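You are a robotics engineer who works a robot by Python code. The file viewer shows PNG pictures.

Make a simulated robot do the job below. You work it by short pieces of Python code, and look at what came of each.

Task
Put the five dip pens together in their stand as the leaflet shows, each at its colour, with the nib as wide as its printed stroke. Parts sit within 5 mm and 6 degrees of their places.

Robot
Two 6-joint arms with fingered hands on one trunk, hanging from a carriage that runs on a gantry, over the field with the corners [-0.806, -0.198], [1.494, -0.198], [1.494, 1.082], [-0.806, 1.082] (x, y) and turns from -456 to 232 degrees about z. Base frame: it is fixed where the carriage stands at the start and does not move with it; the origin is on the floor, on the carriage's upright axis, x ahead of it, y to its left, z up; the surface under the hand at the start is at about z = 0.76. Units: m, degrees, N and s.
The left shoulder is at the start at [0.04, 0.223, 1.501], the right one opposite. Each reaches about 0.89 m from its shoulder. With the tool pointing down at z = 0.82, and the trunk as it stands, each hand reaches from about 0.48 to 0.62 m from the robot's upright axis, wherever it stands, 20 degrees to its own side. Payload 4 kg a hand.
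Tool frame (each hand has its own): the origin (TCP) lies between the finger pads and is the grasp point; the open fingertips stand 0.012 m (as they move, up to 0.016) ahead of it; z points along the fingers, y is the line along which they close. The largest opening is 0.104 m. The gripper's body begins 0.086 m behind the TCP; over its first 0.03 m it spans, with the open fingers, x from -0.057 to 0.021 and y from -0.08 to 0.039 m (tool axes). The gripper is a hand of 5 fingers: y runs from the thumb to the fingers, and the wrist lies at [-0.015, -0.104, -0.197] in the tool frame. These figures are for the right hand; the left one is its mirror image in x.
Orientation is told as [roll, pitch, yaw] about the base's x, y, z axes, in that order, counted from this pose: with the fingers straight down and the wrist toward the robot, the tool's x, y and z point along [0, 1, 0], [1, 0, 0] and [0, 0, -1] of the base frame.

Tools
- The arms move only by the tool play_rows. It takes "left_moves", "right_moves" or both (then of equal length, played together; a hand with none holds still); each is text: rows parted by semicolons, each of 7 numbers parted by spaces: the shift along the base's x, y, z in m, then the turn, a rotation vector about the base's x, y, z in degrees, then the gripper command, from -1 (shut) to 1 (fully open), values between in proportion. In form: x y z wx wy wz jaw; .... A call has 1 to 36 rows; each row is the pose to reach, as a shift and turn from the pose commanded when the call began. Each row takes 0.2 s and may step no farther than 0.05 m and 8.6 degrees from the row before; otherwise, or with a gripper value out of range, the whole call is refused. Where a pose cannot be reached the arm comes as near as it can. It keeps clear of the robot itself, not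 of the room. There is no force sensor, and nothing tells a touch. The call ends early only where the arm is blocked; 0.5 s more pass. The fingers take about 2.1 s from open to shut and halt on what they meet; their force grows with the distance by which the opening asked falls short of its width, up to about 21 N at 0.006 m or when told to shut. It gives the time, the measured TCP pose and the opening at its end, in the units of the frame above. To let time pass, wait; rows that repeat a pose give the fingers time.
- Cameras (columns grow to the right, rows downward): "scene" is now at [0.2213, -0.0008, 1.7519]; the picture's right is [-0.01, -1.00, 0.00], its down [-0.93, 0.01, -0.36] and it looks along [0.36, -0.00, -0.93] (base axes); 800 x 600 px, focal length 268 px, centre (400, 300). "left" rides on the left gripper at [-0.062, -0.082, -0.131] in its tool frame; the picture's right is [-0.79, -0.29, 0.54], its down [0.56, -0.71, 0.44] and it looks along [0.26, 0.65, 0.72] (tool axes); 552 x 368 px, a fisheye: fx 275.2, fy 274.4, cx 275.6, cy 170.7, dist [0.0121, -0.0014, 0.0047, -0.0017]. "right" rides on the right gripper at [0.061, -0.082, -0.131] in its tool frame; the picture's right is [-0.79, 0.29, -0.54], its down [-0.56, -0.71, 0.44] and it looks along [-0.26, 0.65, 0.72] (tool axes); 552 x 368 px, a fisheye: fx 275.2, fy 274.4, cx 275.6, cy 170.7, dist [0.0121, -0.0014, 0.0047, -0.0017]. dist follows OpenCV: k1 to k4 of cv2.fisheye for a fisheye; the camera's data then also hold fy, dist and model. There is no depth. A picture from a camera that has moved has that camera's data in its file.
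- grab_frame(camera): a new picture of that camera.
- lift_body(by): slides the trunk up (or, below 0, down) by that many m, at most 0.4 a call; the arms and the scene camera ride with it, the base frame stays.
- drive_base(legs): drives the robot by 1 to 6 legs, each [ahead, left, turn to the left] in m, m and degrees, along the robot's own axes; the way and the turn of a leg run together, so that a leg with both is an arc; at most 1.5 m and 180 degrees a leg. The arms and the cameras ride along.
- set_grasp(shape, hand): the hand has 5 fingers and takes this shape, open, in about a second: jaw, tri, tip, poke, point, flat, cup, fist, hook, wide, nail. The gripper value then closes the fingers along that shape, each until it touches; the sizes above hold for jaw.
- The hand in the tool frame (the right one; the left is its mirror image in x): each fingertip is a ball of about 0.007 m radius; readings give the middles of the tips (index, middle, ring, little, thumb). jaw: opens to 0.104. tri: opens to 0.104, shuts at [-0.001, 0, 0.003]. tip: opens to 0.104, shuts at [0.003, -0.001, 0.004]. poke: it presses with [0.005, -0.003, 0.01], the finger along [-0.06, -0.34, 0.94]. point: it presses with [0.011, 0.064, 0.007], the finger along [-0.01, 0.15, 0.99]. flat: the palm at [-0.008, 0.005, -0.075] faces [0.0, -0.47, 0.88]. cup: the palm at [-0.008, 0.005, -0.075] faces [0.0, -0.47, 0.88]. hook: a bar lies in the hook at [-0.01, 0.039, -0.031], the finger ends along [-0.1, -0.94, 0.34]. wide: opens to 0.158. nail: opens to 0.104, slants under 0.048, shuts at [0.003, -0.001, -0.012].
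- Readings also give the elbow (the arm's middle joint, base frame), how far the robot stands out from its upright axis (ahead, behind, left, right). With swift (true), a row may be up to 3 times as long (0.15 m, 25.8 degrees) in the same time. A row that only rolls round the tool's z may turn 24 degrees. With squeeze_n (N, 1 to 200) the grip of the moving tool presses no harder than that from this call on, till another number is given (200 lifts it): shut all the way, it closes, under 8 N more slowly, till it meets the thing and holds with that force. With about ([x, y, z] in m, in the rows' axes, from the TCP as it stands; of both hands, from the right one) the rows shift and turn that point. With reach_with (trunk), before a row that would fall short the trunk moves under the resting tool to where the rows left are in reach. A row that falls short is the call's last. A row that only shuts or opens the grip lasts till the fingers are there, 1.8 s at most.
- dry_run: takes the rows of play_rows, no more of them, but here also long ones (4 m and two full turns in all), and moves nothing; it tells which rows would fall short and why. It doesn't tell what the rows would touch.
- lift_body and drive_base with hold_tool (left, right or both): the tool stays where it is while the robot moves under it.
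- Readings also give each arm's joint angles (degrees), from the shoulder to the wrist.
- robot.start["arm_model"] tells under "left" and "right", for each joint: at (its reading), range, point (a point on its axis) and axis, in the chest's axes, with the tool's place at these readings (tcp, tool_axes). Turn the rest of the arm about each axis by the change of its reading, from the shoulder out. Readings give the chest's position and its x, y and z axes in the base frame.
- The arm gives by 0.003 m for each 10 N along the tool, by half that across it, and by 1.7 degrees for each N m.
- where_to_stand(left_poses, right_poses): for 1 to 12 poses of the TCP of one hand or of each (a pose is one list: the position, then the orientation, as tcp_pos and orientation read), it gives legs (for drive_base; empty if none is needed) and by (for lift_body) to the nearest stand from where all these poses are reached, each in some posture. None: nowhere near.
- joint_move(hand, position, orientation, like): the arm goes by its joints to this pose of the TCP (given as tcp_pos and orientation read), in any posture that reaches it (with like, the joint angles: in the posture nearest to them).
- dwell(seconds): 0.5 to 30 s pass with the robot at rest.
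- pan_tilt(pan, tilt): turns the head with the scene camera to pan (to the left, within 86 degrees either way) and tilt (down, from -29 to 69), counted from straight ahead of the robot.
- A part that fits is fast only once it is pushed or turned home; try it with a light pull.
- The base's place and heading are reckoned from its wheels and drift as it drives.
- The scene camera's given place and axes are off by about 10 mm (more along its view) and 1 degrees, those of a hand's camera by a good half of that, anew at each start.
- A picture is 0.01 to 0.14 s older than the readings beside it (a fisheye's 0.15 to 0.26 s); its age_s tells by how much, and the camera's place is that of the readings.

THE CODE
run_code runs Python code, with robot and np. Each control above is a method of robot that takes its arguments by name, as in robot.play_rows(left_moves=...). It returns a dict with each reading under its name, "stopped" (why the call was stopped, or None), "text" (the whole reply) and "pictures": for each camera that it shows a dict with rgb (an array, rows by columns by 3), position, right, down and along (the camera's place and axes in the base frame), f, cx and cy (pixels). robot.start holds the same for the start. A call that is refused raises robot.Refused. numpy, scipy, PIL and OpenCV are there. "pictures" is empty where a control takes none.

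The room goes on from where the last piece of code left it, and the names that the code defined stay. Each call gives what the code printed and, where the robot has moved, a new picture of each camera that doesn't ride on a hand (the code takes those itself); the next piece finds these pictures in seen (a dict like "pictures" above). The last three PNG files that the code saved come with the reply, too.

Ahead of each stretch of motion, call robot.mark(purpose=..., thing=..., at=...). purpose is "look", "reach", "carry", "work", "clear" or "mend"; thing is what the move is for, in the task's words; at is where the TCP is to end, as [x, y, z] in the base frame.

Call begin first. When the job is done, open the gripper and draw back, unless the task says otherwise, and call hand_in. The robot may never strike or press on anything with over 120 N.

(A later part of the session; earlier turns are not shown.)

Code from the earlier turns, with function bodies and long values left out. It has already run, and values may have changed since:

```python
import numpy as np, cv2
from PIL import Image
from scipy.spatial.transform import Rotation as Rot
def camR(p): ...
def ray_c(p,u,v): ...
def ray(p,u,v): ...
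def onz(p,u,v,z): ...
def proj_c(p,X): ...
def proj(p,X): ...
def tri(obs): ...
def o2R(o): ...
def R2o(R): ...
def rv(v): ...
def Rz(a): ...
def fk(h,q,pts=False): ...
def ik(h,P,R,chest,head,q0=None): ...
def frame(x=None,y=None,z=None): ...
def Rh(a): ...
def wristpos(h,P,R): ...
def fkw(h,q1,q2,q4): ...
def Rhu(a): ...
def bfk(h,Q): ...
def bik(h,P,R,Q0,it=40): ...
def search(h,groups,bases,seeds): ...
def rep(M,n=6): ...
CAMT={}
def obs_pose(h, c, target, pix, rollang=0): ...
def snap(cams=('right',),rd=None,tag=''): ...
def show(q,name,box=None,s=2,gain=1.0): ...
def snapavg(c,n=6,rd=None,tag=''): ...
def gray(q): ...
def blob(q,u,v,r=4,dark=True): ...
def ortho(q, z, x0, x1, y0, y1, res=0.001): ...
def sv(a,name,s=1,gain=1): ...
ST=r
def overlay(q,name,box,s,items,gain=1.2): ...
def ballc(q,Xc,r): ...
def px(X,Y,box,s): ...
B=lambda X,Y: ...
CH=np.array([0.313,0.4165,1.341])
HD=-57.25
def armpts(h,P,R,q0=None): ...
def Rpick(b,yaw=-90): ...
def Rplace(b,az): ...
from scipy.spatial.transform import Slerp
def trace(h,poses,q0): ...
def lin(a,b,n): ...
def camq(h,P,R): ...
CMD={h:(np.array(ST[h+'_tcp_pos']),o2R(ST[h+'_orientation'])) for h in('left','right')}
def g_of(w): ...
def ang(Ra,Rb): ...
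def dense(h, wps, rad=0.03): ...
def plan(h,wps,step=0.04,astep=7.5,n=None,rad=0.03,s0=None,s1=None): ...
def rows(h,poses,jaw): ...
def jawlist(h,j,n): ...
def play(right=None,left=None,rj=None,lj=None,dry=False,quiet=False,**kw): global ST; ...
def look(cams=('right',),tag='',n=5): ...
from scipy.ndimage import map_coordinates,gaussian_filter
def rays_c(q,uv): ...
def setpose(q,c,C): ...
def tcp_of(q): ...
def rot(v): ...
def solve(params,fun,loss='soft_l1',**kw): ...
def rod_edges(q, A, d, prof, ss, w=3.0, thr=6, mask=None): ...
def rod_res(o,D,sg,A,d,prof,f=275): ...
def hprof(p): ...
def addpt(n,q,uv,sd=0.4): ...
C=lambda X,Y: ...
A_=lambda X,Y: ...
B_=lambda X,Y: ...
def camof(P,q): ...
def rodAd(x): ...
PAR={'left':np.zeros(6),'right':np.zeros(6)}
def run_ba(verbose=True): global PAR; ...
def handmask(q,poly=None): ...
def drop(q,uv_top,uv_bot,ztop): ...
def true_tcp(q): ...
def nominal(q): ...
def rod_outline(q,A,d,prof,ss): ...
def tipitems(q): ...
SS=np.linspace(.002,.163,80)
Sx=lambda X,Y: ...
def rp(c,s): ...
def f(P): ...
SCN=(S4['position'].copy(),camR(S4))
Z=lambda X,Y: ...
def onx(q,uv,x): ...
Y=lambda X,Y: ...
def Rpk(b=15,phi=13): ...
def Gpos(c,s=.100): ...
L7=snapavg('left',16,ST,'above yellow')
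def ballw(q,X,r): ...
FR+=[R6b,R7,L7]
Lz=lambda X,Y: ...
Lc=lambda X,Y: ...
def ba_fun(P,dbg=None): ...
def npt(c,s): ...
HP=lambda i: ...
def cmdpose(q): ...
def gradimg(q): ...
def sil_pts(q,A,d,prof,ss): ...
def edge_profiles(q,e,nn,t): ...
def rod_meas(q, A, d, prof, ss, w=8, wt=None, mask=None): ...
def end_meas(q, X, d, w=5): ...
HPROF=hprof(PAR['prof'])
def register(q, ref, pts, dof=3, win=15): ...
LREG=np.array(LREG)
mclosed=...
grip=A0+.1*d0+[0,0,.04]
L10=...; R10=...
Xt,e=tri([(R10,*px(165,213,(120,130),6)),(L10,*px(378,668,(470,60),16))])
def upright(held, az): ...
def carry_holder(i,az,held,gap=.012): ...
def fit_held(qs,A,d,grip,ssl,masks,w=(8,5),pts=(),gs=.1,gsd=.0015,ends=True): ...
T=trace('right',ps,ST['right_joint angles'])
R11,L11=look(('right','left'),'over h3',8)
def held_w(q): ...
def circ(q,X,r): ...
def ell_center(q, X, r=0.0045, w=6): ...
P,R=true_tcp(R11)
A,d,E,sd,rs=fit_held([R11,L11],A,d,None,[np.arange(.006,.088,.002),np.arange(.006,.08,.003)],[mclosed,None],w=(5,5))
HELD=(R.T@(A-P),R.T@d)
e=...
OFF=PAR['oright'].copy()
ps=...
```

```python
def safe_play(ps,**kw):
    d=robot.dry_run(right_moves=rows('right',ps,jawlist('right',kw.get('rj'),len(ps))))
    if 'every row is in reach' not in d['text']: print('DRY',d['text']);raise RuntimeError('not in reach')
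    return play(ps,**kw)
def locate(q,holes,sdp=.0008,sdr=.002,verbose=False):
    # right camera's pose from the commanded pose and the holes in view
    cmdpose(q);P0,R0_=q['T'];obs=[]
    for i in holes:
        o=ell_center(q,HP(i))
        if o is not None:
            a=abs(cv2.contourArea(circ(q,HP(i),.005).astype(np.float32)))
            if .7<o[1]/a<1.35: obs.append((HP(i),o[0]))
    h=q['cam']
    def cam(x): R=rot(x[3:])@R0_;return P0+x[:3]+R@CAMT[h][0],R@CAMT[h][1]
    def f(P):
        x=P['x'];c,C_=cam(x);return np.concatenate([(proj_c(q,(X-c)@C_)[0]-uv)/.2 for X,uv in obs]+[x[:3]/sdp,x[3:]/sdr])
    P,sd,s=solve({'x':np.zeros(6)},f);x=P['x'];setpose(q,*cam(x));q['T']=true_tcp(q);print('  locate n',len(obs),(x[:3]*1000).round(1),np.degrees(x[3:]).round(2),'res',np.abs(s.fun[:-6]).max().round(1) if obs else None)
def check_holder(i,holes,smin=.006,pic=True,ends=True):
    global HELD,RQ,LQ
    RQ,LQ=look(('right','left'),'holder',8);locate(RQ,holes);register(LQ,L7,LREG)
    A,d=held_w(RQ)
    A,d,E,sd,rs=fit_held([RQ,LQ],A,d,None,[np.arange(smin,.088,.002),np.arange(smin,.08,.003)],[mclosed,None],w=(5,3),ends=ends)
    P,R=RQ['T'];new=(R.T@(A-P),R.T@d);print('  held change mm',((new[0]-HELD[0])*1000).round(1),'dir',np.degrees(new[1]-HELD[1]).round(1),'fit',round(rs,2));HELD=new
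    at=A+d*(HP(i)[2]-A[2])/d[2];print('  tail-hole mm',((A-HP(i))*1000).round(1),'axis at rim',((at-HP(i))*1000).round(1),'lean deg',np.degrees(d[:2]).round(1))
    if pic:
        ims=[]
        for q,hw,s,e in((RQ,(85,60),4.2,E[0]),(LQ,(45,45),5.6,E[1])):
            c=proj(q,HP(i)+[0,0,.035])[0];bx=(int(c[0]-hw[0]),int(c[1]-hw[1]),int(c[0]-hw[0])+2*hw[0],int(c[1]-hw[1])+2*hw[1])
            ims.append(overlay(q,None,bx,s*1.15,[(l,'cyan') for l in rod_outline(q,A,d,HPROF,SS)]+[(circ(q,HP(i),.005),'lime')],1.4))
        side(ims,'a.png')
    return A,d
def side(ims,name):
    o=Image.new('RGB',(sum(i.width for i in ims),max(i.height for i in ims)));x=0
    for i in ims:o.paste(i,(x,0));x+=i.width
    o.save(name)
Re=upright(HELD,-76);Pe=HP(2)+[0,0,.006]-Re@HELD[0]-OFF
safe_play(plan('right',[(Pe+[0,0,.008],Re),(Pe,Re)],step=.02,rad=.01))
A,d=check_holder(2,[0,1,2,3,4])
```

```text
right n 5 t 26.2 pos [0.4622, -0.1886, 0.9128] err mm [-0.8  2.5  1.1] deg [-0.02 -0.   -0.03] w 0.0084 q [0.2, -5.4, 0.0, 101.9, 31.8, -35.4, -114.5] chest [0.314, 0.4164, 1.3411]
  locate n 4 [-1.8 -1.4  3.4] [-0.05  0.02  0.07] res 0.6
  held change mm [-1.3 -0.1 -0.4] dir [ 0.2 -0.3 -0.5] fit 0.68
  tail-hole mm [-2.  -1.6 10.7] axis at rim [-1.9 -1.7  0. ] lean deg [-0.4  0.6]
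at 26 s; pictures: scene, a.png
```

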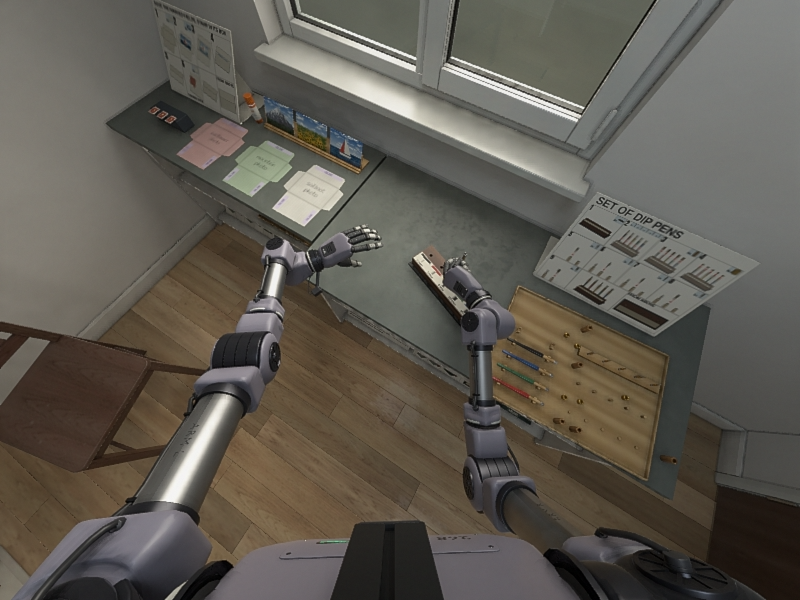

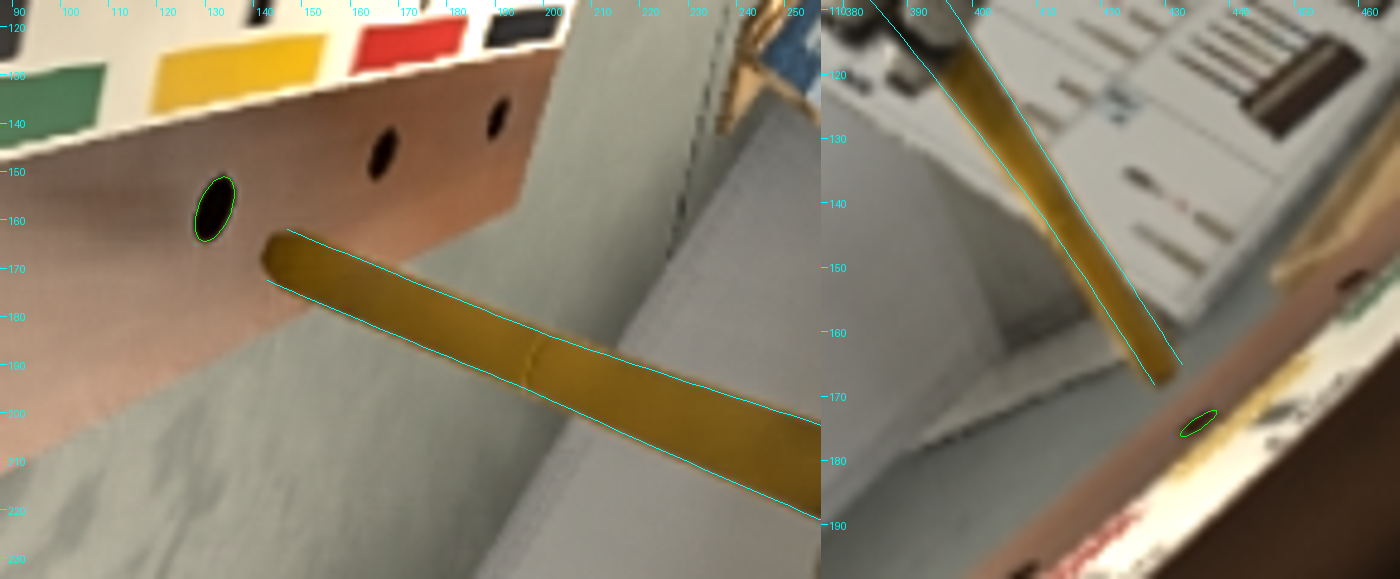

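```python
def rebase(q): P,R=q['T'];CMD['right']=(P-OFF,CMD['right'][1])
def aim(i,depth,Rn=None,bias=(0,0,0)):
    # command pose that puts the held holder's tail on the hole's axis at this depth
    return (HP(i)+[0,0,-depth]+np.array(bias)-RT@HELD[0]-OFF,RC)
def straighten(q,frac=1.0):
    global RT,RC
    P,R=q['T'];d=R@HELD[1];ax=np.cross(d,[0,0,1]);Q=rot(ax*frac);RT=Q@R;RC=Q@CMD['right'][1]
rebase(RQ);straighten(RQ);b=(-.0003,.0003,0)
ps=[aim(2,z,bias=b) for z in(-.006,-.003,0.001,.006,.013,.020)]
safe_play(ps)
A,d=check_holder(2,[0,1,3,4],smin=.024,ends=False)
```

```text
right n 6 t 27.8 pos [0.4656, -0.1886, 0.8836] err mm [ 2.1  2.9 -0.8] deg [-0.02 -0.13  0.08] w 0.0087 q [0.6, -5.1, 0.0, 96.9, 35.2, -32.1, -118.1] chest [0.314, 0.4163, 1.3411]
  locate n 4 [-0.2  0.9 -0.6] [0.07 0.13 0.26] res 2.5
  held change mm [ 5.  -0.5  2.1] dir [-0.3  0.8  0.7] fit 0.79
  tail-hole mm [ -0.8   1.2 -26.1] axis at rim [-0.4  0.9  0. ] lean deg [ 1.  -0.7]
at 28 s; pictures: scene, a.png
```

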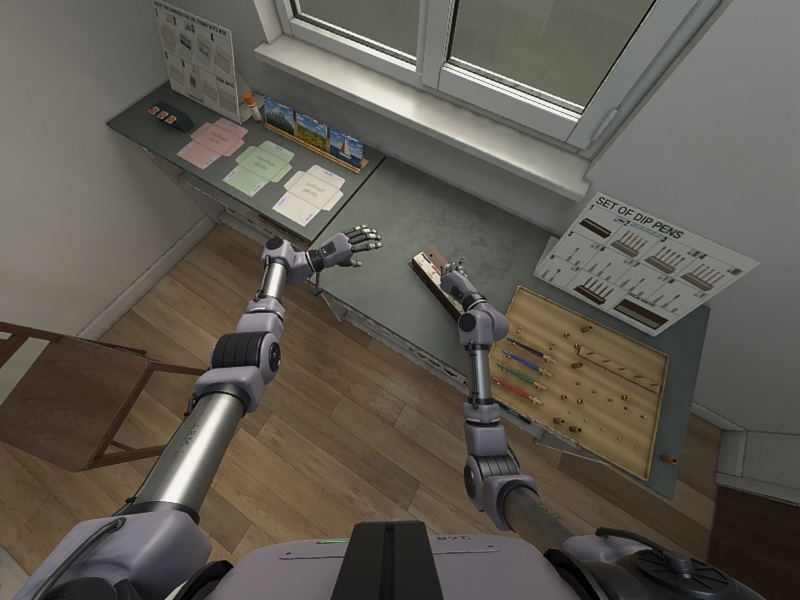

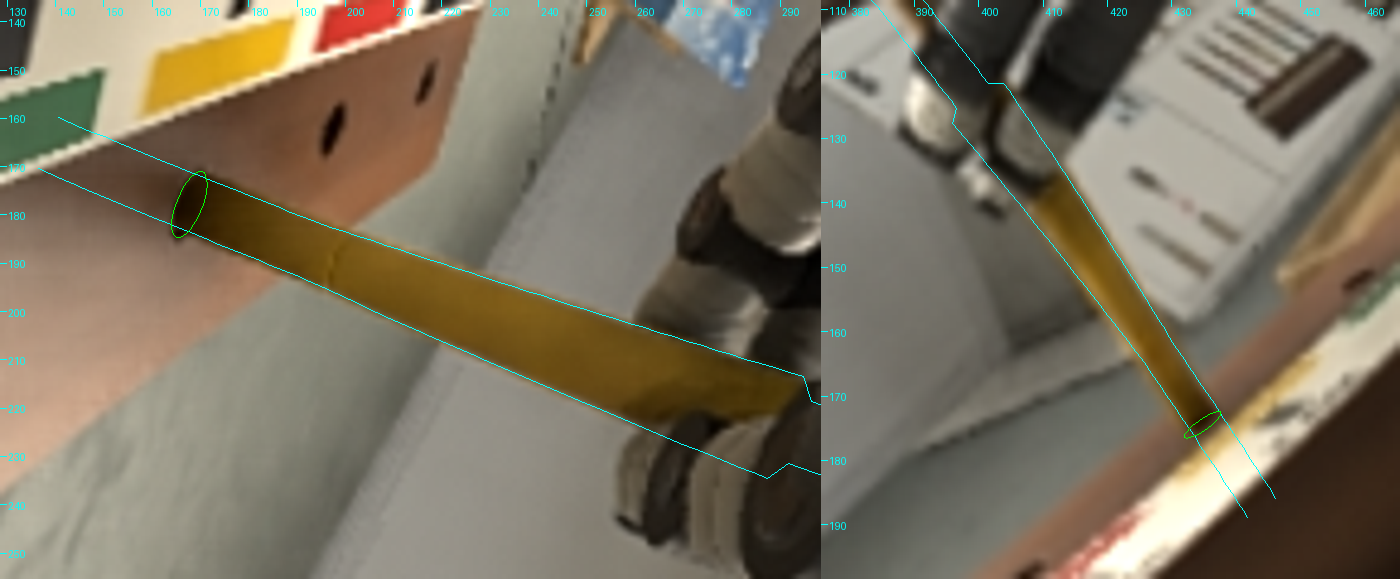

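```python
HELD=(np.array([0.0928-.0013,-0.002-.0001,0.0349-.0004]),HELD[1]);RH0=R11
def ring_s(q,A,d,s0=.045,w=.014):
    # axial place of the dark ring on the holder
    s=np.arange(s0-w,s0+w,.0002);o=q['position'];X=A+np.outer(s,d);v=o-X;v-=np.outer(v@d,d);v/=np.linalg.norm(v,axis=1)[:,None];n=np.cross(d,v);g=gray(q);val=0
    for a in(-.6,-.3,0,.3,.6):
        uv=proj(q,X+.004*(v*np.cos(a)+n*np.sin(a)));val=val+np.log(5+map_coordinates(g,[uv[:,1],uv[:,0]],order=3))
    hp=gaussian_filter(val,1.5)-gaussian_filter(val,12);hp[:8]=0;hp[-8:]=0;return s[hp.argmin()],hp.min()
def slip(q): A,d=held_w(q);return ring_s(q,A,d)
print(slip(RQ))
P0,Rc=CMD['right']
safe_play([(P0-[0,0,z],Rc) for z in(.006,.012,.017,.020)])
RQ,LQ=look(('right','left'),'holder',8);locate(RQ,[0,1,3,4],sdp=.002);print(slip(RQ),(held_w(RQ)[0]-HP(2))*1000);print(ST['right_fingertips'])
overlay(RQ,'a.png',(120,120,320,270),6,[(l,'cyan') for l in rod_outline(RQ,*held_w(RQ),HPROF,SS)],1.8)
```

```text
(np.float64(0.044799999999999916), np.float32(-0.24501038))
right n 4 t 29.1 pos [0.4634, -0.1937, 0.8647] err mm [-0.1 -2.2  0.3] deg [-0.24 -0.08  0.08] w 0.0083 q [1.1, -4.1, 0.0, 93.4, 39.1, -29.4, -121.6] chest [0.3144, 0.4163, 1.3418]
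  locate n 3 [-0.2 -0.5 -0.3] [0.02 0.05 0.08] res 0.4
(np.float64(0.04059999999999994), np.float32(-1.8455915)) [ -0.4466  -0.4414 -40.2262]
[[0.0065, 0.0082, 0.0028], [-0.0105, 0.0032, 0.0001], [-0.0269, -0.0045, -0.0651], [-0.0428, -0.0066, -0.07], [-0.0002, -0.0076, 0.001]]
at 29 s; pictures: scene, a.png
```

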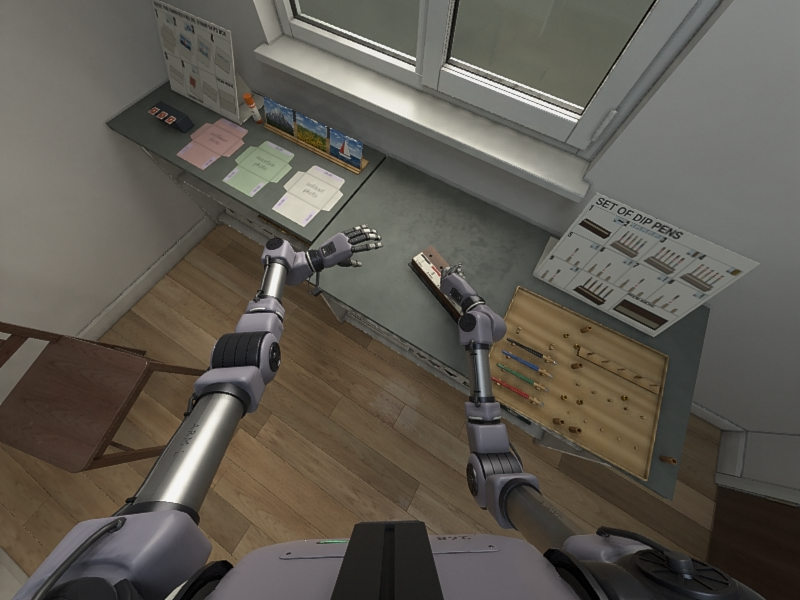

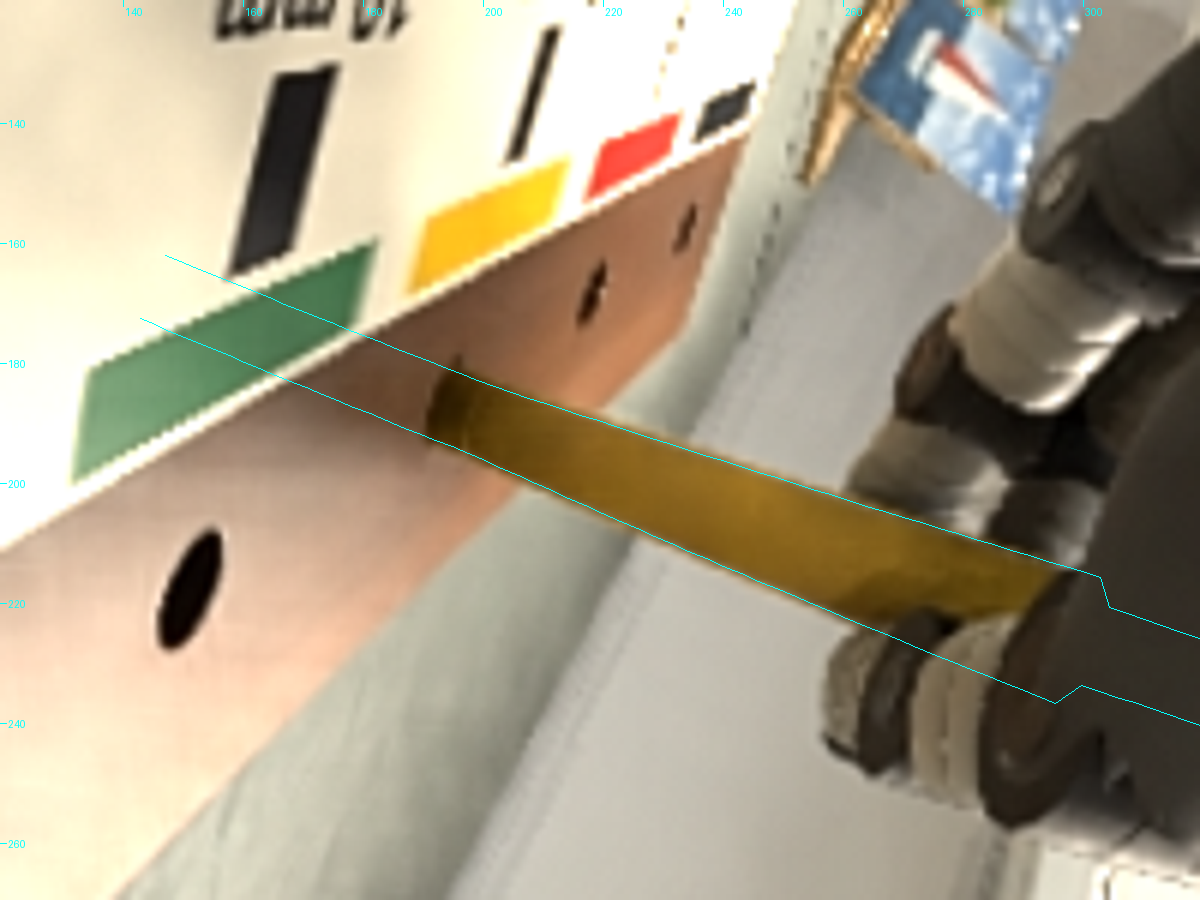

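```python
P0,Rc=CMD['right']
robot.mark(purpose="work",thing="yellow pen holder",at=list(P0-[0,0,.006]))
safe_play([(P0-[0,0,z],Rc) for z in(.003,.006)])
RQ,LQ=look(('right','left'),'holder',8);locate(RQ,[0,1,3,4],sdp=.002);register(LQ,L7,LREG);print((held_w(RQ)[0]-HP(2))*1000);print(ST['right_fingertips'])
a=overlay(RQ,None,(150,140,310,260),5.5,[(l,'cyan') for l in rod_outline(RQ,*held_w(RQ),HPROF,SS)],1.8)
b=overlay(LQ,None,(370,80,460,190),6,[(l,'cyan') for l in rod_outline(LQ,*held_w(RQ),HPROF,SS)],1.5);side([a,b],'a.png')
```

```text
right n 2 t 29.8 pos [0.4645, -0.1943, 0.8622] err mm [ 1.  -2.8  3.8] deg [-0.34 -0.1  -0.13] w 0.0039 q [1.2, -3.9, 0.0, 92.6, 40.4, -28.7, -122.8] chest [0.3147, 0.4161, 1.3419]
  locate n 3 [ 0.2 -3.7  3.3] [-0.01 -0.01  0.13] res 1.1
[  0.1187  -3.8601 -42.6416]
[[0.0053, 0.0061, 0.0034], [-0.0102, 0.0005, 0.0011], [-0.0269, -0.0045, -0.0651], [-0.0428, -0.0066, -0.07], [-0.0018, -0.0077, 0.0027]]
at 30 s; pictures: scene, a.png
```

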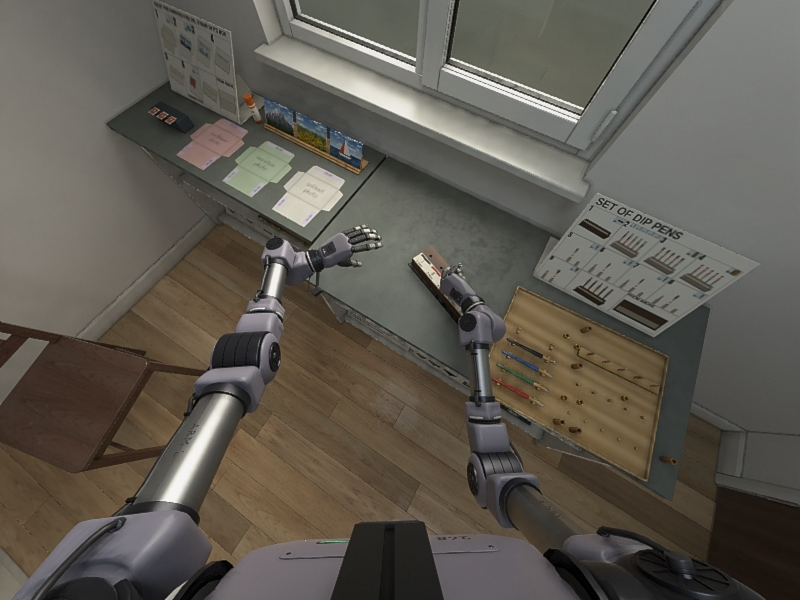

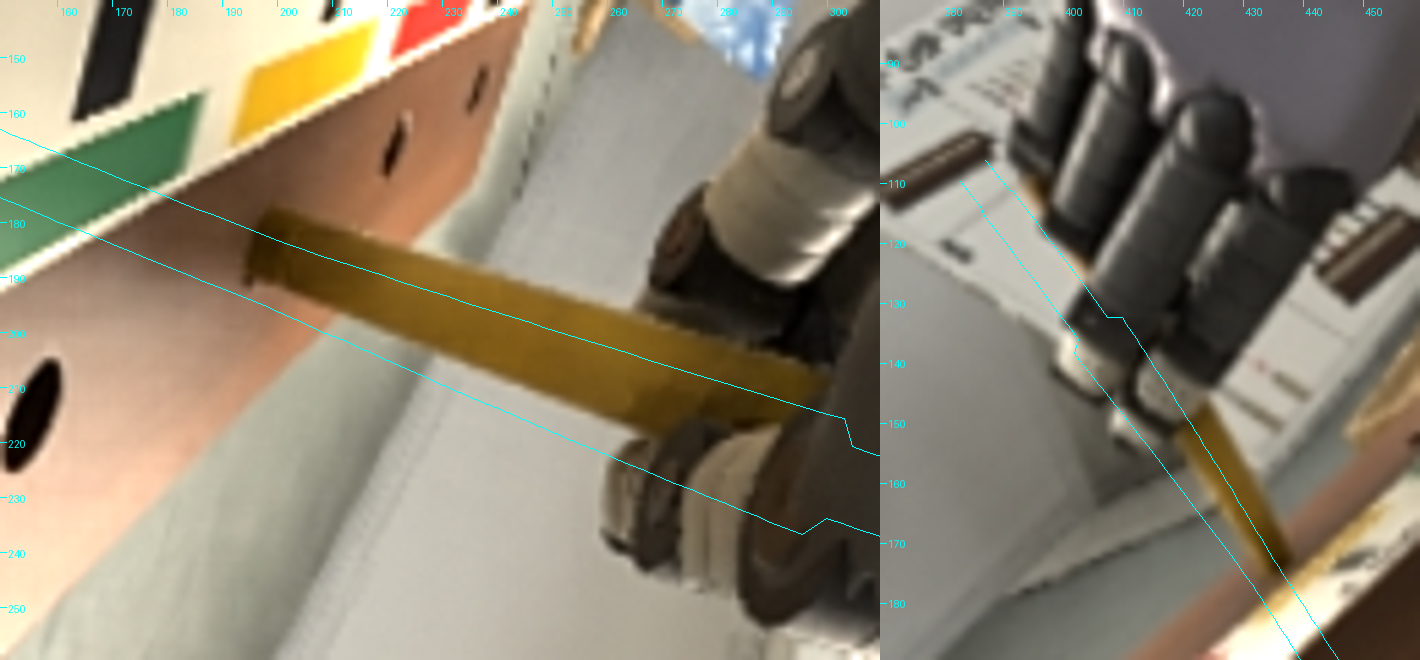

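```python
P0,Rc=CMD['right']
safe_play([(P0+[0,0,z],Rc) for z in(.004,.006,.006,.009,.011)],squeeze_n=2)
RQ,LQ=look(('right','left'),'holder',8);locate(RQ,[0,1,3,4],sdp=.002);register(LQ,L7,LREG);print((held_w(RQ)[0]-HP(2))*1000);print(ST['right_fingertips'])
UP=np.array([0,0,1.])
def seated(q,i,dep=.040): return [(l,'cyan') for l in rod_outline(q,HP(i)-[0,0,dep],UP,HPROF,SS[SS>dep])]+[(circ(q,HP(i)+[0,0,.045-dep],.004),'red')]
a=overlay(RQ,None,(150,140,310,260),5.5,seated(RQ,2),1.8)
b=overlay(LQ,None,(370,80,460,190),6,seated(LQ,2),1.5);side([a,b],'a.png')
```

```text
right n 5 t 31.3 pos [0.4642, -0.1909, 0.8676] err mm [ 0.7  0.6 -1.8] deg [0.15 0.02 0.08] w 0.0049 q [0.9, -4.4, 0.0, 94.2, 38.1, -30.1, -120.8] chest [0.3126, 0.4172, 1.341]
  locate n 4 [-0.3 -0.3 -3.7] [-0.   -0.    0.25] res 1.6
[ -0.5656   0.37   -38.6784]
[[0.0063, 0.0087, 0.0037], [-0.0101, 0.0054, 0.0033], [-0.0266, -0.0066, -0.0608], [-0.0419, -0.009, -0.0657], [0.0013, -0.0123, 0.0029]]
at 31 s; pictures: scene, a.png
```

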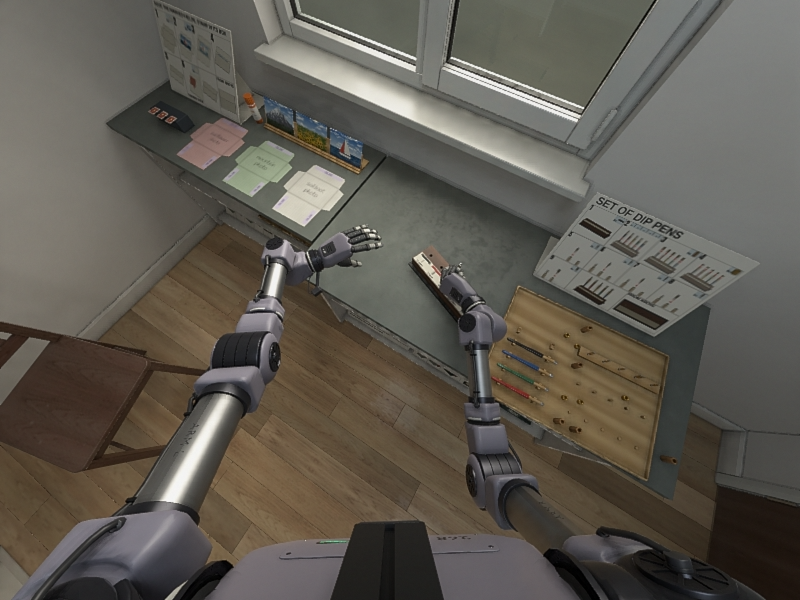

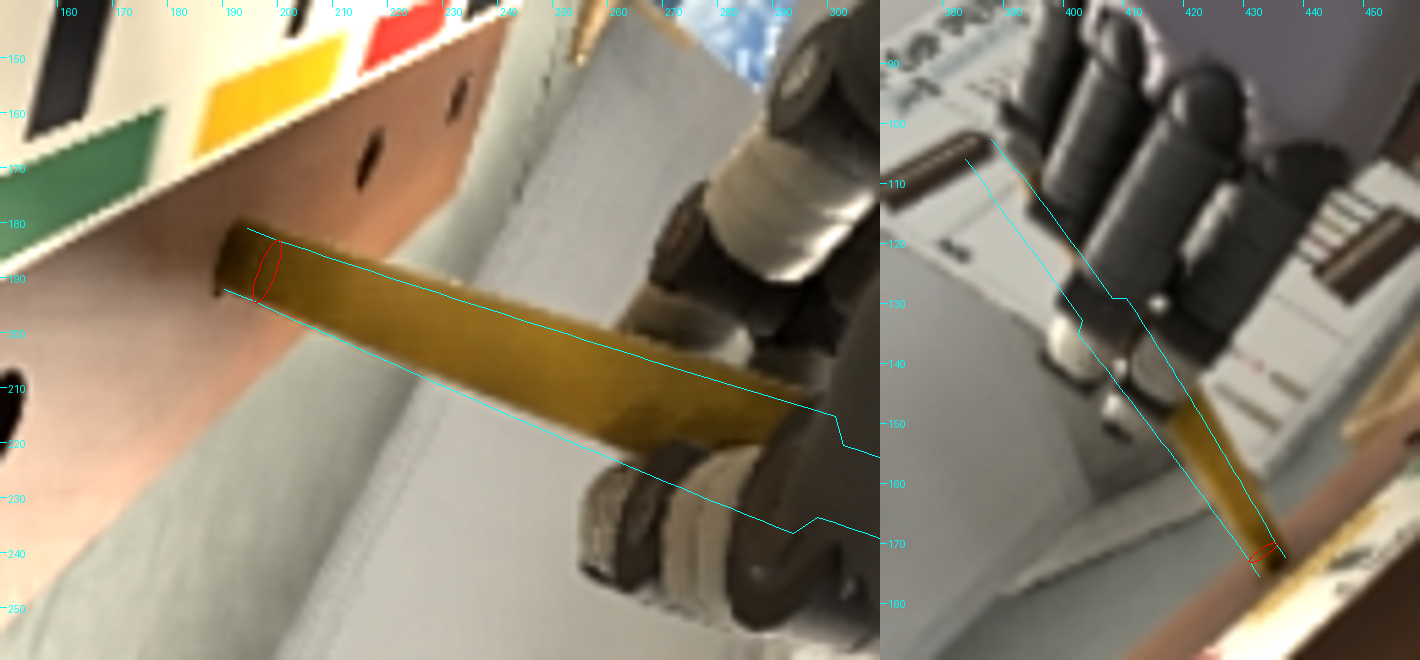

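```python
CMD['right']=(CMD['right'][0],CMD['right'][1])
def pose_of_q(h,q): p_,r_=fk(h,q);return CH+Rz(HD)@p_,Rz(HD)@r_
q0=np.array(ST['right_joint angles'])
import re
for q1,q4 in((-15,95),(0,90),(15,70),(30,50),(15,100),(35,80)):
    qs=[q0+(np.array([q1,0,0,q4,40,-40,-120])-q0)*t for t in(.25,.5,.75,1)]+[np.array([q1,q2,0,q4,40,-40,-120]) for q2 in range(-2,-23,-2)]
    ps=[pose_of_q('right',q) for q in qs];t=robot.dry_run(right_moves=rows('right',ps,[-1]*len(ps)))['text'];m=re.search(r'row (\d+)',t)
    print(q1,q4,'first bad q2',qs[int(m.group(1))-1][1] if m else None,t.split('\n')[0][:150])
S8,=look(('scene',),'inv');setpose(S8,*SCN)
sv(ortho(S8,.767,-.35,.3,-.36,.12,.0005),'a.png',1,1.5)
```

```text
-15 95 first bad q2 -12 right hand would fall short: row 10, 11, 12, 13, 14, 15 (row 10: the arm would meet the robot's body; short by 0.009 m and 1.0 degrees; the last pose 
0 90 first bad q2 -12 right hand would fall short: row 10, 11, 12, 13, 14, 15 (row 10: the arm would meet the robot's body; short by 0.007 m and 1.0 degrees; the last pose 
15 70 first bad q2 -12 right hand would fall short: row 10, 11, 12, 13, 14, 15 (row 10: the arm would meet the robot's body; short by 0.015 m and 1.0 degrees; the last pose 
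30 50 first bad q2 -16 right hand would fall short: row 12, 13, 14, 15 (row 12: the arm would meet the robot's body; short by 0.009 m and 1.0 degrees; another posture of the
15 100 first bad q2 -12 right hand would fall short: row 10, 11, 12, 13, 14, 15 (row 10: the arm would meet the robot's body; short by 0.01 m and 1.0 degrees; the last pose i
35 80 first bad q2 -18 right hand would fall short: row 13, 14, 15 (row 13: the arm would meet the robot's body; short by 0.016 m and 1.0 degrees; another posture of the arm
at 31 s; pictures: scene, a.png
```

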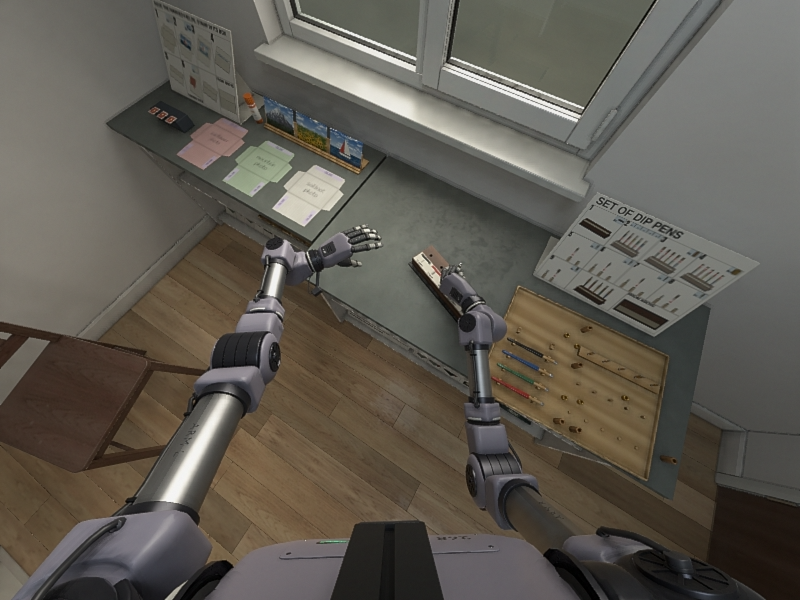

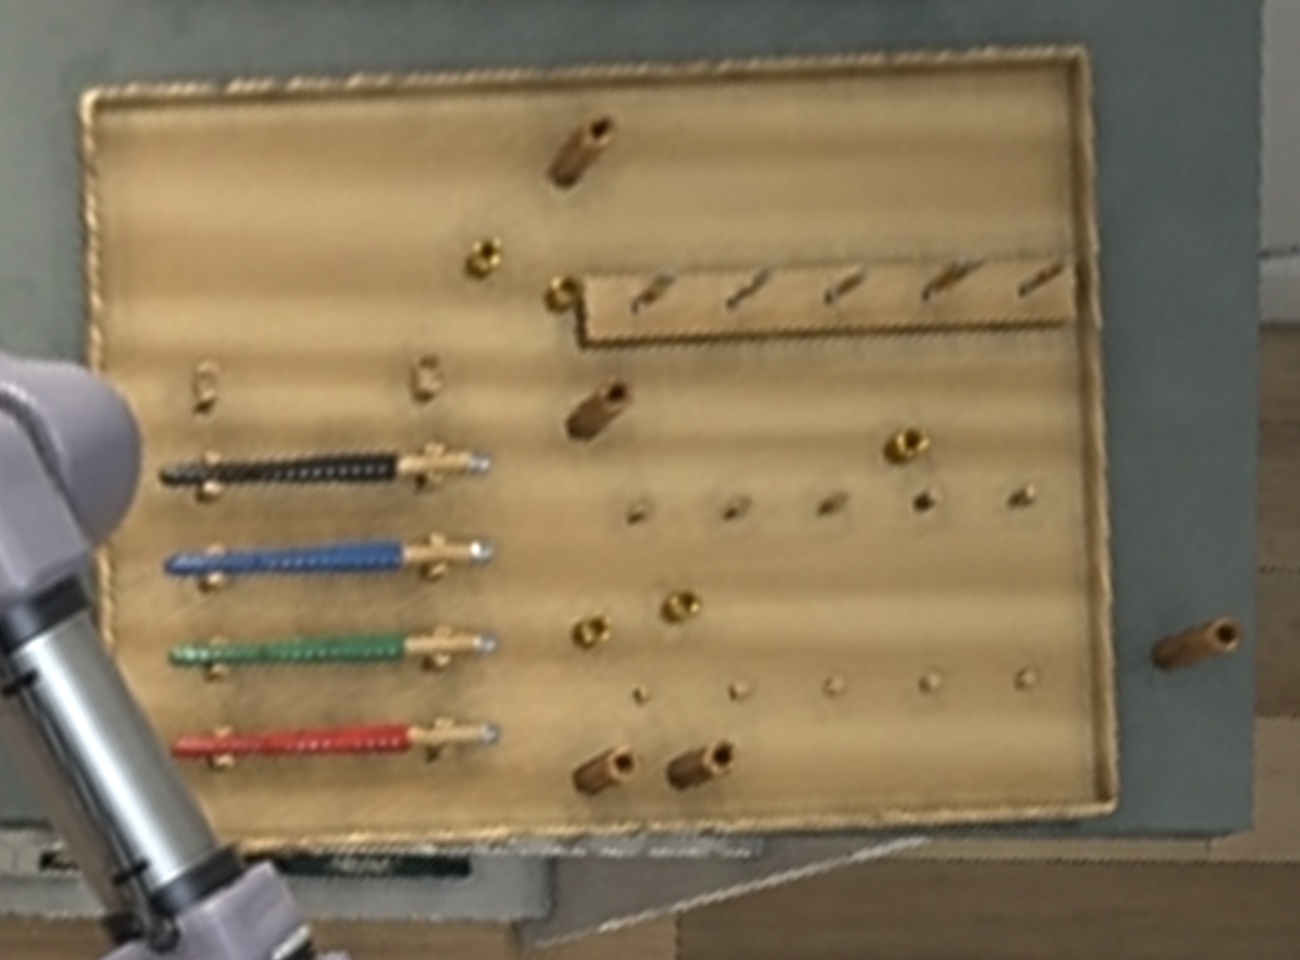

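```python
_bik=bik
def bik(h,P,R,Q0,it=40):
    Q,err,m=_bik(h,P,R,Q0,it);m2=Q[:,1]+11+np.maximum(0,Q[:,0]-18)*.33
    return Q,err,np.where(err<1e-3,np.minimum(m,m2*1.5),m)
HN=(np.array([0.0915,-0.002,0.0345]),np.array([-0.935,0.012,-0.355]))
def hpose(i,az,dep): Re=upright(HN,az);return (HP(i)-[0,0,dep]-Re@HN[0],Re)
bases=[(x,y,z,hd) for x in np.arange(0.25,0.62,0.04) for y in np.arange(0.26,0.52,0.04) for z in (1.28,1.341,1.40) for hd in (-72,-65,-57,-50,-42)]
sd_=[[10,20,90,20,-50,0],[5,0,90,-110,-25,20],[5,0,90,35,-30,-120]]
GA=[[([.125,-.119,.78],Rpick(15,-87))],[([.12,.014,.78],Rpick(15,-87))],[([.12,.014,.86],Rpick(15,-87))],[hpose(0,a,.04) for a in(-75,-112)],[hpose(0,a,-.03) for a in(-75,-112)],[hpose(1,-112,.04)],[hpose(1,-112,-.03)],[hpose(3,-112,.04)],[hpose(3,-112,-.03)]]
MA=search('right',GA,bases,sd_)
yw=(-100,-75,-50,-25)
GB=[[(P,o2R([0,0,a])) for a in yw] for P in([.0175,-.2725,.79],[-.041,.03,.79],[.006,.03,.79],[-.15,-.135,.78],HP(0)+[0,0,.17],HP(4)+[0,0,.17],HP(0)+[0,0,.1])]
MB=search('right',GB,bases,sd_[:1])
print('A');rep(MA,6);print('A+B');rep(np.c_[MA,MB],8)
GN=[[([x,-.205,.8],o2R([0,0,-87]))] for x in(-.015,-.205)]+[[(HP(i)+[0,0,.17],o2R([0,0,-112]))] for i in(0,2,4)]
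MN=search('right',GN,bases,sd_[:1]);print('N');rep(MN,5)
M5=search('right',[[([-.2835,-.032,.79],o2R([0,0,a])) for a in(-150,-125,-100,-75)]],bases,sd_[:1]);print('B+g5');rep(np.c_[MB,M5],5);print('all');rep(np.c_[MA,MB,M5],5)
```

```text
A
[  0.45   0.5    1.4  -65.  ] [49. 36. 23. 12. 26. 15. 12. 21. 18.]
[  0.25   0.46   1.4  -42.  ] [36. 21. 10. 26. 26. 14. 12. 20. 15.]
[  0.49   0.5    1.4  -65.  ] [43. 35. 19.  8. 30. 13. 16. 16. 24.]
[  0.41   0.5    1.4  -57.  ] [52. 28. 11.  8. 31. 22. 15. 32. 24.]
[  0.53   0.5    1.4  -65.  ] [33. 34. 18.  7. 33.  9. 20.  9. 32.]
[  0.33   0.46   1.4  -50.  ] [39. 21.  7. 24. 25. 15.  9. 22. 16.]
A+B
[  0.33   0.46   1.4  -50.  ] [39. 21.  7. 24. 25. 15.  9. 22. 16. 32.  7. 11. 27. 27. 35. 27.]
[  0.29   0.46   1.4  -50.  ] [42. 25. 14. 16. 21. 14.  6. 17. 11. 36. 11. 15. 34. 24. 38. 20.]
[  0.25   0.46   1.4  -42.  ] [36. 21. 10. 26. 26. 14. 12. 20. 15. 43.  6. 11. 22. 30. 35. 25.]
[  0.37   0.46   1.4  -57.  ] [46. 25. 12. 17. 22. 13.  6. 22. 13. 19. 19. 20. 35. 23. 37. 23.]
[  0.25   0.42   1.4  -42.  ] [31. 17.  7. 16. 22. 11.  6. 14.  9. 48.  4.  8. 24. 27. 28. 27.]
[  0.33   0.5    1.34 -57.  ] [50. 27. 12. 21. 26. 12.  3. 14.  5. 29.  7. 15. 42. 22. 29. 18.]
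[  0.33   0.42   1.4  -50.  ] [33. 16.  3. 17. 23. 10.  4. 17. 11. 45.  7.  7. 25. 25. 27. 25.]
[  0.29   0.46   1.4  -42.  ] [31. 16.  3. 27. 31. 19. 15. 24. 21. 40.  4.  7. 27. 34. 32. 33.]
N
[  0.29   0.46   1.34 -42.  ] [15. 21. 19. 19. 11.]
[  0.29   0.46   1.34 -50.  ] [36. 17. 11. 10. 11.]
[  0.29   0.5    1.28 -50.  ] [32. 20.  9. 17. 11.]
[  0.25   0.42   1.4  -42.  ] [27. 25. 14.  9. 11.]
[  0.33   0.5    1.28 -57.  ] [52. 28.  9. 12. 15.]
B+g5
[  0.37   0.46   1.4  -57.  ] [19. 19. 20. 35. 23. 37. 23. 29.]
[  0.45   0.46   1.34 -65.  ] [18. 18. 17. 28. 21. 30. 22. 21.]
[  0.41   0.46   1.34 -65.  ] [28. 16. 18. 42. 18. 26. 18. 38.]
[  0.33   0.46   1.4  -57.  ] [25. 20. 20. 42. 20. 34. 16. 31.]
[  0.41   0.42   1.4  -65.  ] [24. 28. 25. 34. 14. 31. 16. 25.]
all
[  0.33   0.46   1.4  -50.  ] [39. 21.  7. 24. 25. 15.  9. 22. 16. 32.  7. 11. 27. 27. 35. 27. 21.]
[  0.29   0.46   1.4  -50.  ] [42. 25. 14. 16. 21. 14.  6. 17. 11. 36. 11. 15. 34. 24. 38. 20. 18.]
[  0.25   0.46   1.4  -42.  ] [36. 21. 10. 26. 26. 14. 12. 20. 15. 43.  6. 11. 22. 30. 35. 25. 17.]
[  0.37   0.46   1.4  -57.  ] [46. 25. 12. 17. 22. 13.  6. 22. 13. 19. 19. 20. 35. 23. 37. 23. 29.]
[  0.33   0.5    1.34 -57.  ] [50. 27. 12. 21. 26. 12.  3. 14.  5. 29.  7. 15. 42. 22. 29. 18. 24.]
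at 31 s; pictures: none, as the robot has not moved
```

```python
bases=[(x,y,z,hd) for x in np.arange(0.35,0.53,0.02) for y in np.arange(0.40,0.53,0.02) for z in (1.341,1.37,1.40) for hd in (-69,-65,-61,-57,-53)]
GA2=GA[:3]+[[hpose(0,a,.04) for a in(-75,-112)],[hpose(0,a,-.025) for a in(-75,-112)],[hpose(1,-110,.04)],[hpose(1,-110,-.025)],[hpose(3,-110,.04)],[hpose(3,-110,-.025)]]
MA=search('right',GA2,bases,sd_)
GB=[[(P,o2R([0,0,a])) for a in yw] for P in([.0175,-.2725,.79],[-.041,.03,.79],[-.15,-.135,.78])]+[[(HP(0)+[0,0,z],o2R([0,0,-67]))] for z in(.1,.17)]+[[(HP(4)+[0,0,.17],o2R([0,0,-67]))]]+[[([-.2835,-.032,.79],o2R([0,0,a])) for a in(-150,-125,-100,-75)]]
MB=search('right',GB,bases,sd_[:1])
GO=[[obs_pose('left',c,(.47,-.2,.93),(430,165),r) for r in(0,15,30)] for c in((.70,-.02,1.0),)]
MO=search('left',GO,bases,[[30,0,50,90,-70,-100]])
rep(np.c_[MA,MB,MO],10)
```

```text
[  0.41   0.42   1.4  -61.  ] [42. 22.  6. 15. 19. 11.  3. 23. 12. 29. 20. 35.  5.  3. 28. 24. 14.]
[  0.43   0.42   1.4  -61.  ] [41. 20.  3. 18. 23. 14.  5. 27. 16. 25. 19. 26.  6.  5. 27. 12. 13.]
[  0.41   0.44   1.4  -65.  ] [52. 29. 17. 14. 15.  9.  2. 22.  8.  4. 32. 26.  5.  3. 23. 18. 17.]
[  0.39   0.42   1.4  -61.  ] [44. 23. 10. 12. 16.  8.  1. 20.  9. 32. 20. 40.  4.  2. 24. 32. 15.]
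[  0.43   0.42   1.4  -65.  ] [47. 25. 11. 13. 17. 10.  1. 24.  9. 19. 30. 26.  2.  0. 27. 13. 14.]
[  0.37   0.4    1.4  -57.  ] [36. 18.  4. 12. 17.  7. -0. 17.  8. 44.  6. 32.  2.  1. 24. 22. 14.]
[  0.39   0.44   1.4  -65.  ] [53. 30. 20. 13. 13.  7. -0. 18.  5. 14. 31. 33.  4.  2. 17. 28. 18.]
[  0.41   0.4    1.4  -61.  ] [39. 19.  3. 13. 18.  9.  0. 21. 10. 37. 15. 40.  1. -1. 25. 28. 12.]
[  0.37   0.42   1.4  -61.  ] [45. 24. 13. 10. 13.  6. -1. 16.  6. 34. 19. 43.  3.  0. 18. 32.  7.]
[  0.41   0.42   1.4  -65.  ] [48. 26. 14. 11. 14.  7. -1. 20.  6. 24. 28. 34.  1. -2. 21. 25. 17.]
at 31 s; pictures: none, as the robot has not moved
```

```python
bases=[(x,y,z,hd) for x in np.arange(0.31,0.55,0.03) for y in np.arange(0.40,0.56,0.03) for z in (1.341,1.39) for hd in (-69,-65,-61,-57,-53,-48)]
MA=search('right',GA2,bases,sd_)
GO=[[obs_pose('left',c,(.46,-.194,.82),(430,165),r) for r in(0,15,30)] for c in((.76,.08,.92),)]
MO=search('left',GO,bases,[[30,0,50,90,-70,-100]])
rep(np.c_[MA,MO],6)
M=np.c_[MA,MO];M[np.array(bases)[:,2]>1.35]=-99;rep(M,6)
```

```text
[  0.46   0.49   1.39 -65.  ] [53. 33. 18. 13. 27. 16. 11. 19. 16. 20.]
[  0.43   0.46   1.39 -61.  ] [48. 24.  6. 22. 25. 17.  8. 30. 16. 20.]
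[  0.43   0.46   1.39 -65.  ] [54. 29. 16. 17. 20. 13.  4. 27.  8. 23.]
[  0.43   0.52   1.34 -65.  ] [61. 33. 13. 22. 28. 18.  4. 23. 11. 21.]
[  0.49   0.52   1.34 -69.  ] [51. 36. 16. 20. 30. 22.  2. 25. 16. 17.]
[  0.4    0.46   1.39 -65.  ] [55. 31. 20. 14. 17. 10.  1. 21.  5. 24.]
[  0.43   0.52   1.34 -65.  ] [61. 33. 13. 22. 28. 18.  4. 23. 11. 21.]
[  0.49   0.52   1.34 -69.  ] [51. 36. 16. 20. 30. 22.  2. 25. 16. 17.]
[  0.46   0.52   1.34 -69.  ] [55. 38. 22. 18. 27. 19.  0. 25. 10. 22.]
[  0.43   0.52   1.34 -69.  ] [57. 40. 28. 15. 24. 16.  0. 21.  4. 25.]
[  0.4    0.52   1.34 -69.  ] [54. 42. 32.  9. 19. 14.  1. 16. -1. 25.]
[  0.4    0.52   1.34 -65.  ] [59. 36. 22. 19. 25. 16.  3. 19.  5. -3.]
at 31 s; pictures: none, as the robot has not moved
```

```python
bases=[(.46,.52,1.341,-65),(.47,.52,1.341,-66),(.46,.53,1.341,-65),(.48,.53,1.341,-67)]
print(np.c_[search('right',GA2,bases,sd_),search('left',[[CMD['left']]],bases,[[30,0,50,90,-70,-100]])].round(0))
def handspheres(w,shape='tri'):
    a=w/2;ch=[[((.007,a+.007,.004),.007),((.008,a+.018,-.007),.009),((.009,a*.7+.029,-.028),.010),((.011,.028,-.07),.012)],
      [((-.01,a+.007,.004),.007),((-.01,a+.024,-.004),.009),((-.01,a*.7+.038,-.026),.010),((-.01,.03,-.07),.012)],
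      [((-.03,.028,-.07),.012),((-.028,.025,-.028),.010),((-.027,.002,-.033),.009),((-.026,-.007,-.056),.008)],
      [((-.05,.022,-.075),.012),((-.046,.018,-.038),.010),((-.044,-.002,-.042),.009),((-.042,-.009,-.062),.008)],
      [((0,-a-.008,.006),.008),((.002,-a-.012,-.014),.009),((.005,-a*.6-.027,-.045),.012),((0,-.035,-.09),.02)],
      [((-.02,.003,-.1),.035),((-.015,-.055,-.135),.04),((-.015,-.104,-.197),.055)],
      [((.064,-.095,-.146),.026),((.02,-.09,-.17),.012)]]
    if shape=='tip': ch[1]=[((-.01,.03,-.07),.012),((-.01,.027,-.024),.010),((-.01,.003,-.03),.009),((-.01,-.006,-.052),.008)]
    out=[]
    for c in ch:
        for (p0,r0),(p1,r1) in zip(c[:-1],c[1:]):
            for t in np.linspace(0,1,5): out.append(np.r_[np.array(p0)*(1-t)+np.array(p1)*t,r0*(1-t)+r1*t])
    return np.array(out)
PENS={}  # index -> top z
def clearance(ps,w,skip=(),shape='tri',h='right',extra=None):
    S=handspheres(w,shape).copy()
    if h=='left': S[:,0]*=-1
    if extra is not None: S=np.vstack([S,extra])
    out=[]
    for P,R in ps:
        X=P+S[:,:3]@R.T;best=1
        for i,top in PENS.items():
            if i in skip: continue
            dz=np.maximum(0,X[:,2]-(top-.004));rad=np.where(X[:,2]>.895,.006,.0075);best=min(best,(np.hypot(np.linalg.norm(X[:,:2]-HP(i)[:2],axis=1),dz)-S[:,3]-rad).min())
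        out.append(best)
    return (np.array(out)*1000).round(0)
PENS[2]=HP(2)[2]-.041+.163
def hdir(R): z=R[:,2].copy();z[2]=0;return z/np.linalg.norm(z)
def back_path(Pend,Rend,back=.06):
    P0,R0_=CMD['right'];sl=Slerp([0,1],Rot.from_matrix([R0_,Rend]));w0=P0-hdir(R0_)*back+[0,0,.015]
    w1=w0+(Pend-w0)*.45;w1[2]=.925;w1[1]=max(w1[1],w0[1]+.01);w2=w0+(Pend-w0)*.95;w2[2]=.875
    return plan('right',[(P0-hdir(R0_)*back*.5,R0_),(w0,R0_),(w1,sl(.45).as_matrix()),(w2,sl(.93).as_matrix()),(Pend,Rend)],rad=.03,s0=.3)
Gb=npt('black',.1);Rg=Rpick(15,-87.1)
ps=back_path(Gb+[0,0,.055]-OFF,Rg);print(clearance(ps,.026));print(trace('right',ps,ST['right_joint angles'])[:,[1,7,8]].round(0).T)
print(robot.dry_run(right_moves=rows('right',ps,[0]*len(ps)))['text'])
```

```text
[[ 58.  30. -10.  24.  31.  20.   5.  28.  17.  19.]
 [ 56.  31.  -8.  23.  31.  21.   4.  29.  17.  18.]
 [ 55.  32.  -5.  21.  30.  22.   7.  30.  17.  19.]
 [ 51.  35.  14.  19.  30.  24.   6.  33.  18.  18.]]
[  4.  20.  40.  45.  50.  60.  74.  92. 111. 131. 148. 167. 188. 209. 232. 256. 280. 299. 309. 314.]
[[-5. -7. -9. -9. -8. -7. -6. -4. -1.  2.  6. 11. 16. 22. 28. 34. 41. 44. 43. 43.]
 [ 9.  6.  3.  4.  4.  6.  8. 11. 14. 19. 22. 22. 22. 22. 23. 24. 25. 28. 31. 32.]
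 [ 6.  6.  6.  7.  7.  8.  8.  9.  9.  9.  9.  9.  8.  8.  7.  7.  6.  6.  7.  7.]]
every row is in reach
right fingertips at the last pose, as now bent (base frame): [[0.134, -0.125, 0.832], [0.118, -0.122, 0.829], [0.085, -0.112, 0.887], [0.068, -0.11, 0.887], [0.128, -0.105, 0.832]]
at 31 s; pictures: scene
```

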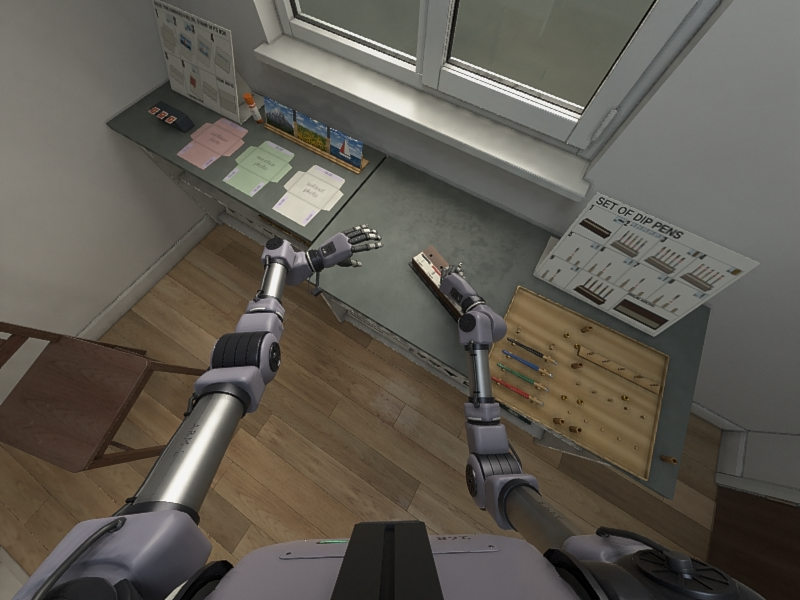

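```python
robot.mark(purpose="clear",thing="yellow pen holder",at=list(ps[3][0]))
play([CMD['right']]+ps[:4],rj=g_of(.028))
RQ,LQ=look(('right','left'),'released yellow',8);locate(RQ,[0,1,3,4],sdp=.002);register(LQ,L7,LREG)
a=overlay(RQ,None,(130,90,330,260),4.2,seated(RQ,2),1.8)
b=overlay(LQ,None,(370,80,470,190),6,seated(LQ,2),1.5);side([a,b],'a.png')
REST=ps[4:]
```

```text
right n 5 t 34.0 pos [0.4179, -0.1285, 0.8903] err mm [ 0.5  2.6 -2.9] deg [0.21 0.14 0.29] w 0.0268 q [-11.5, -8.8, 0.0, 110.4, 26.2, -32.1, -102.9] chest [0.3126, 0.4174, 1.341]
  locate n 4 [ 2.5  2.1 -2.9] [0.06 0.12 0.31] res 2.5
at 34 s; pictures: scene, a.png
```

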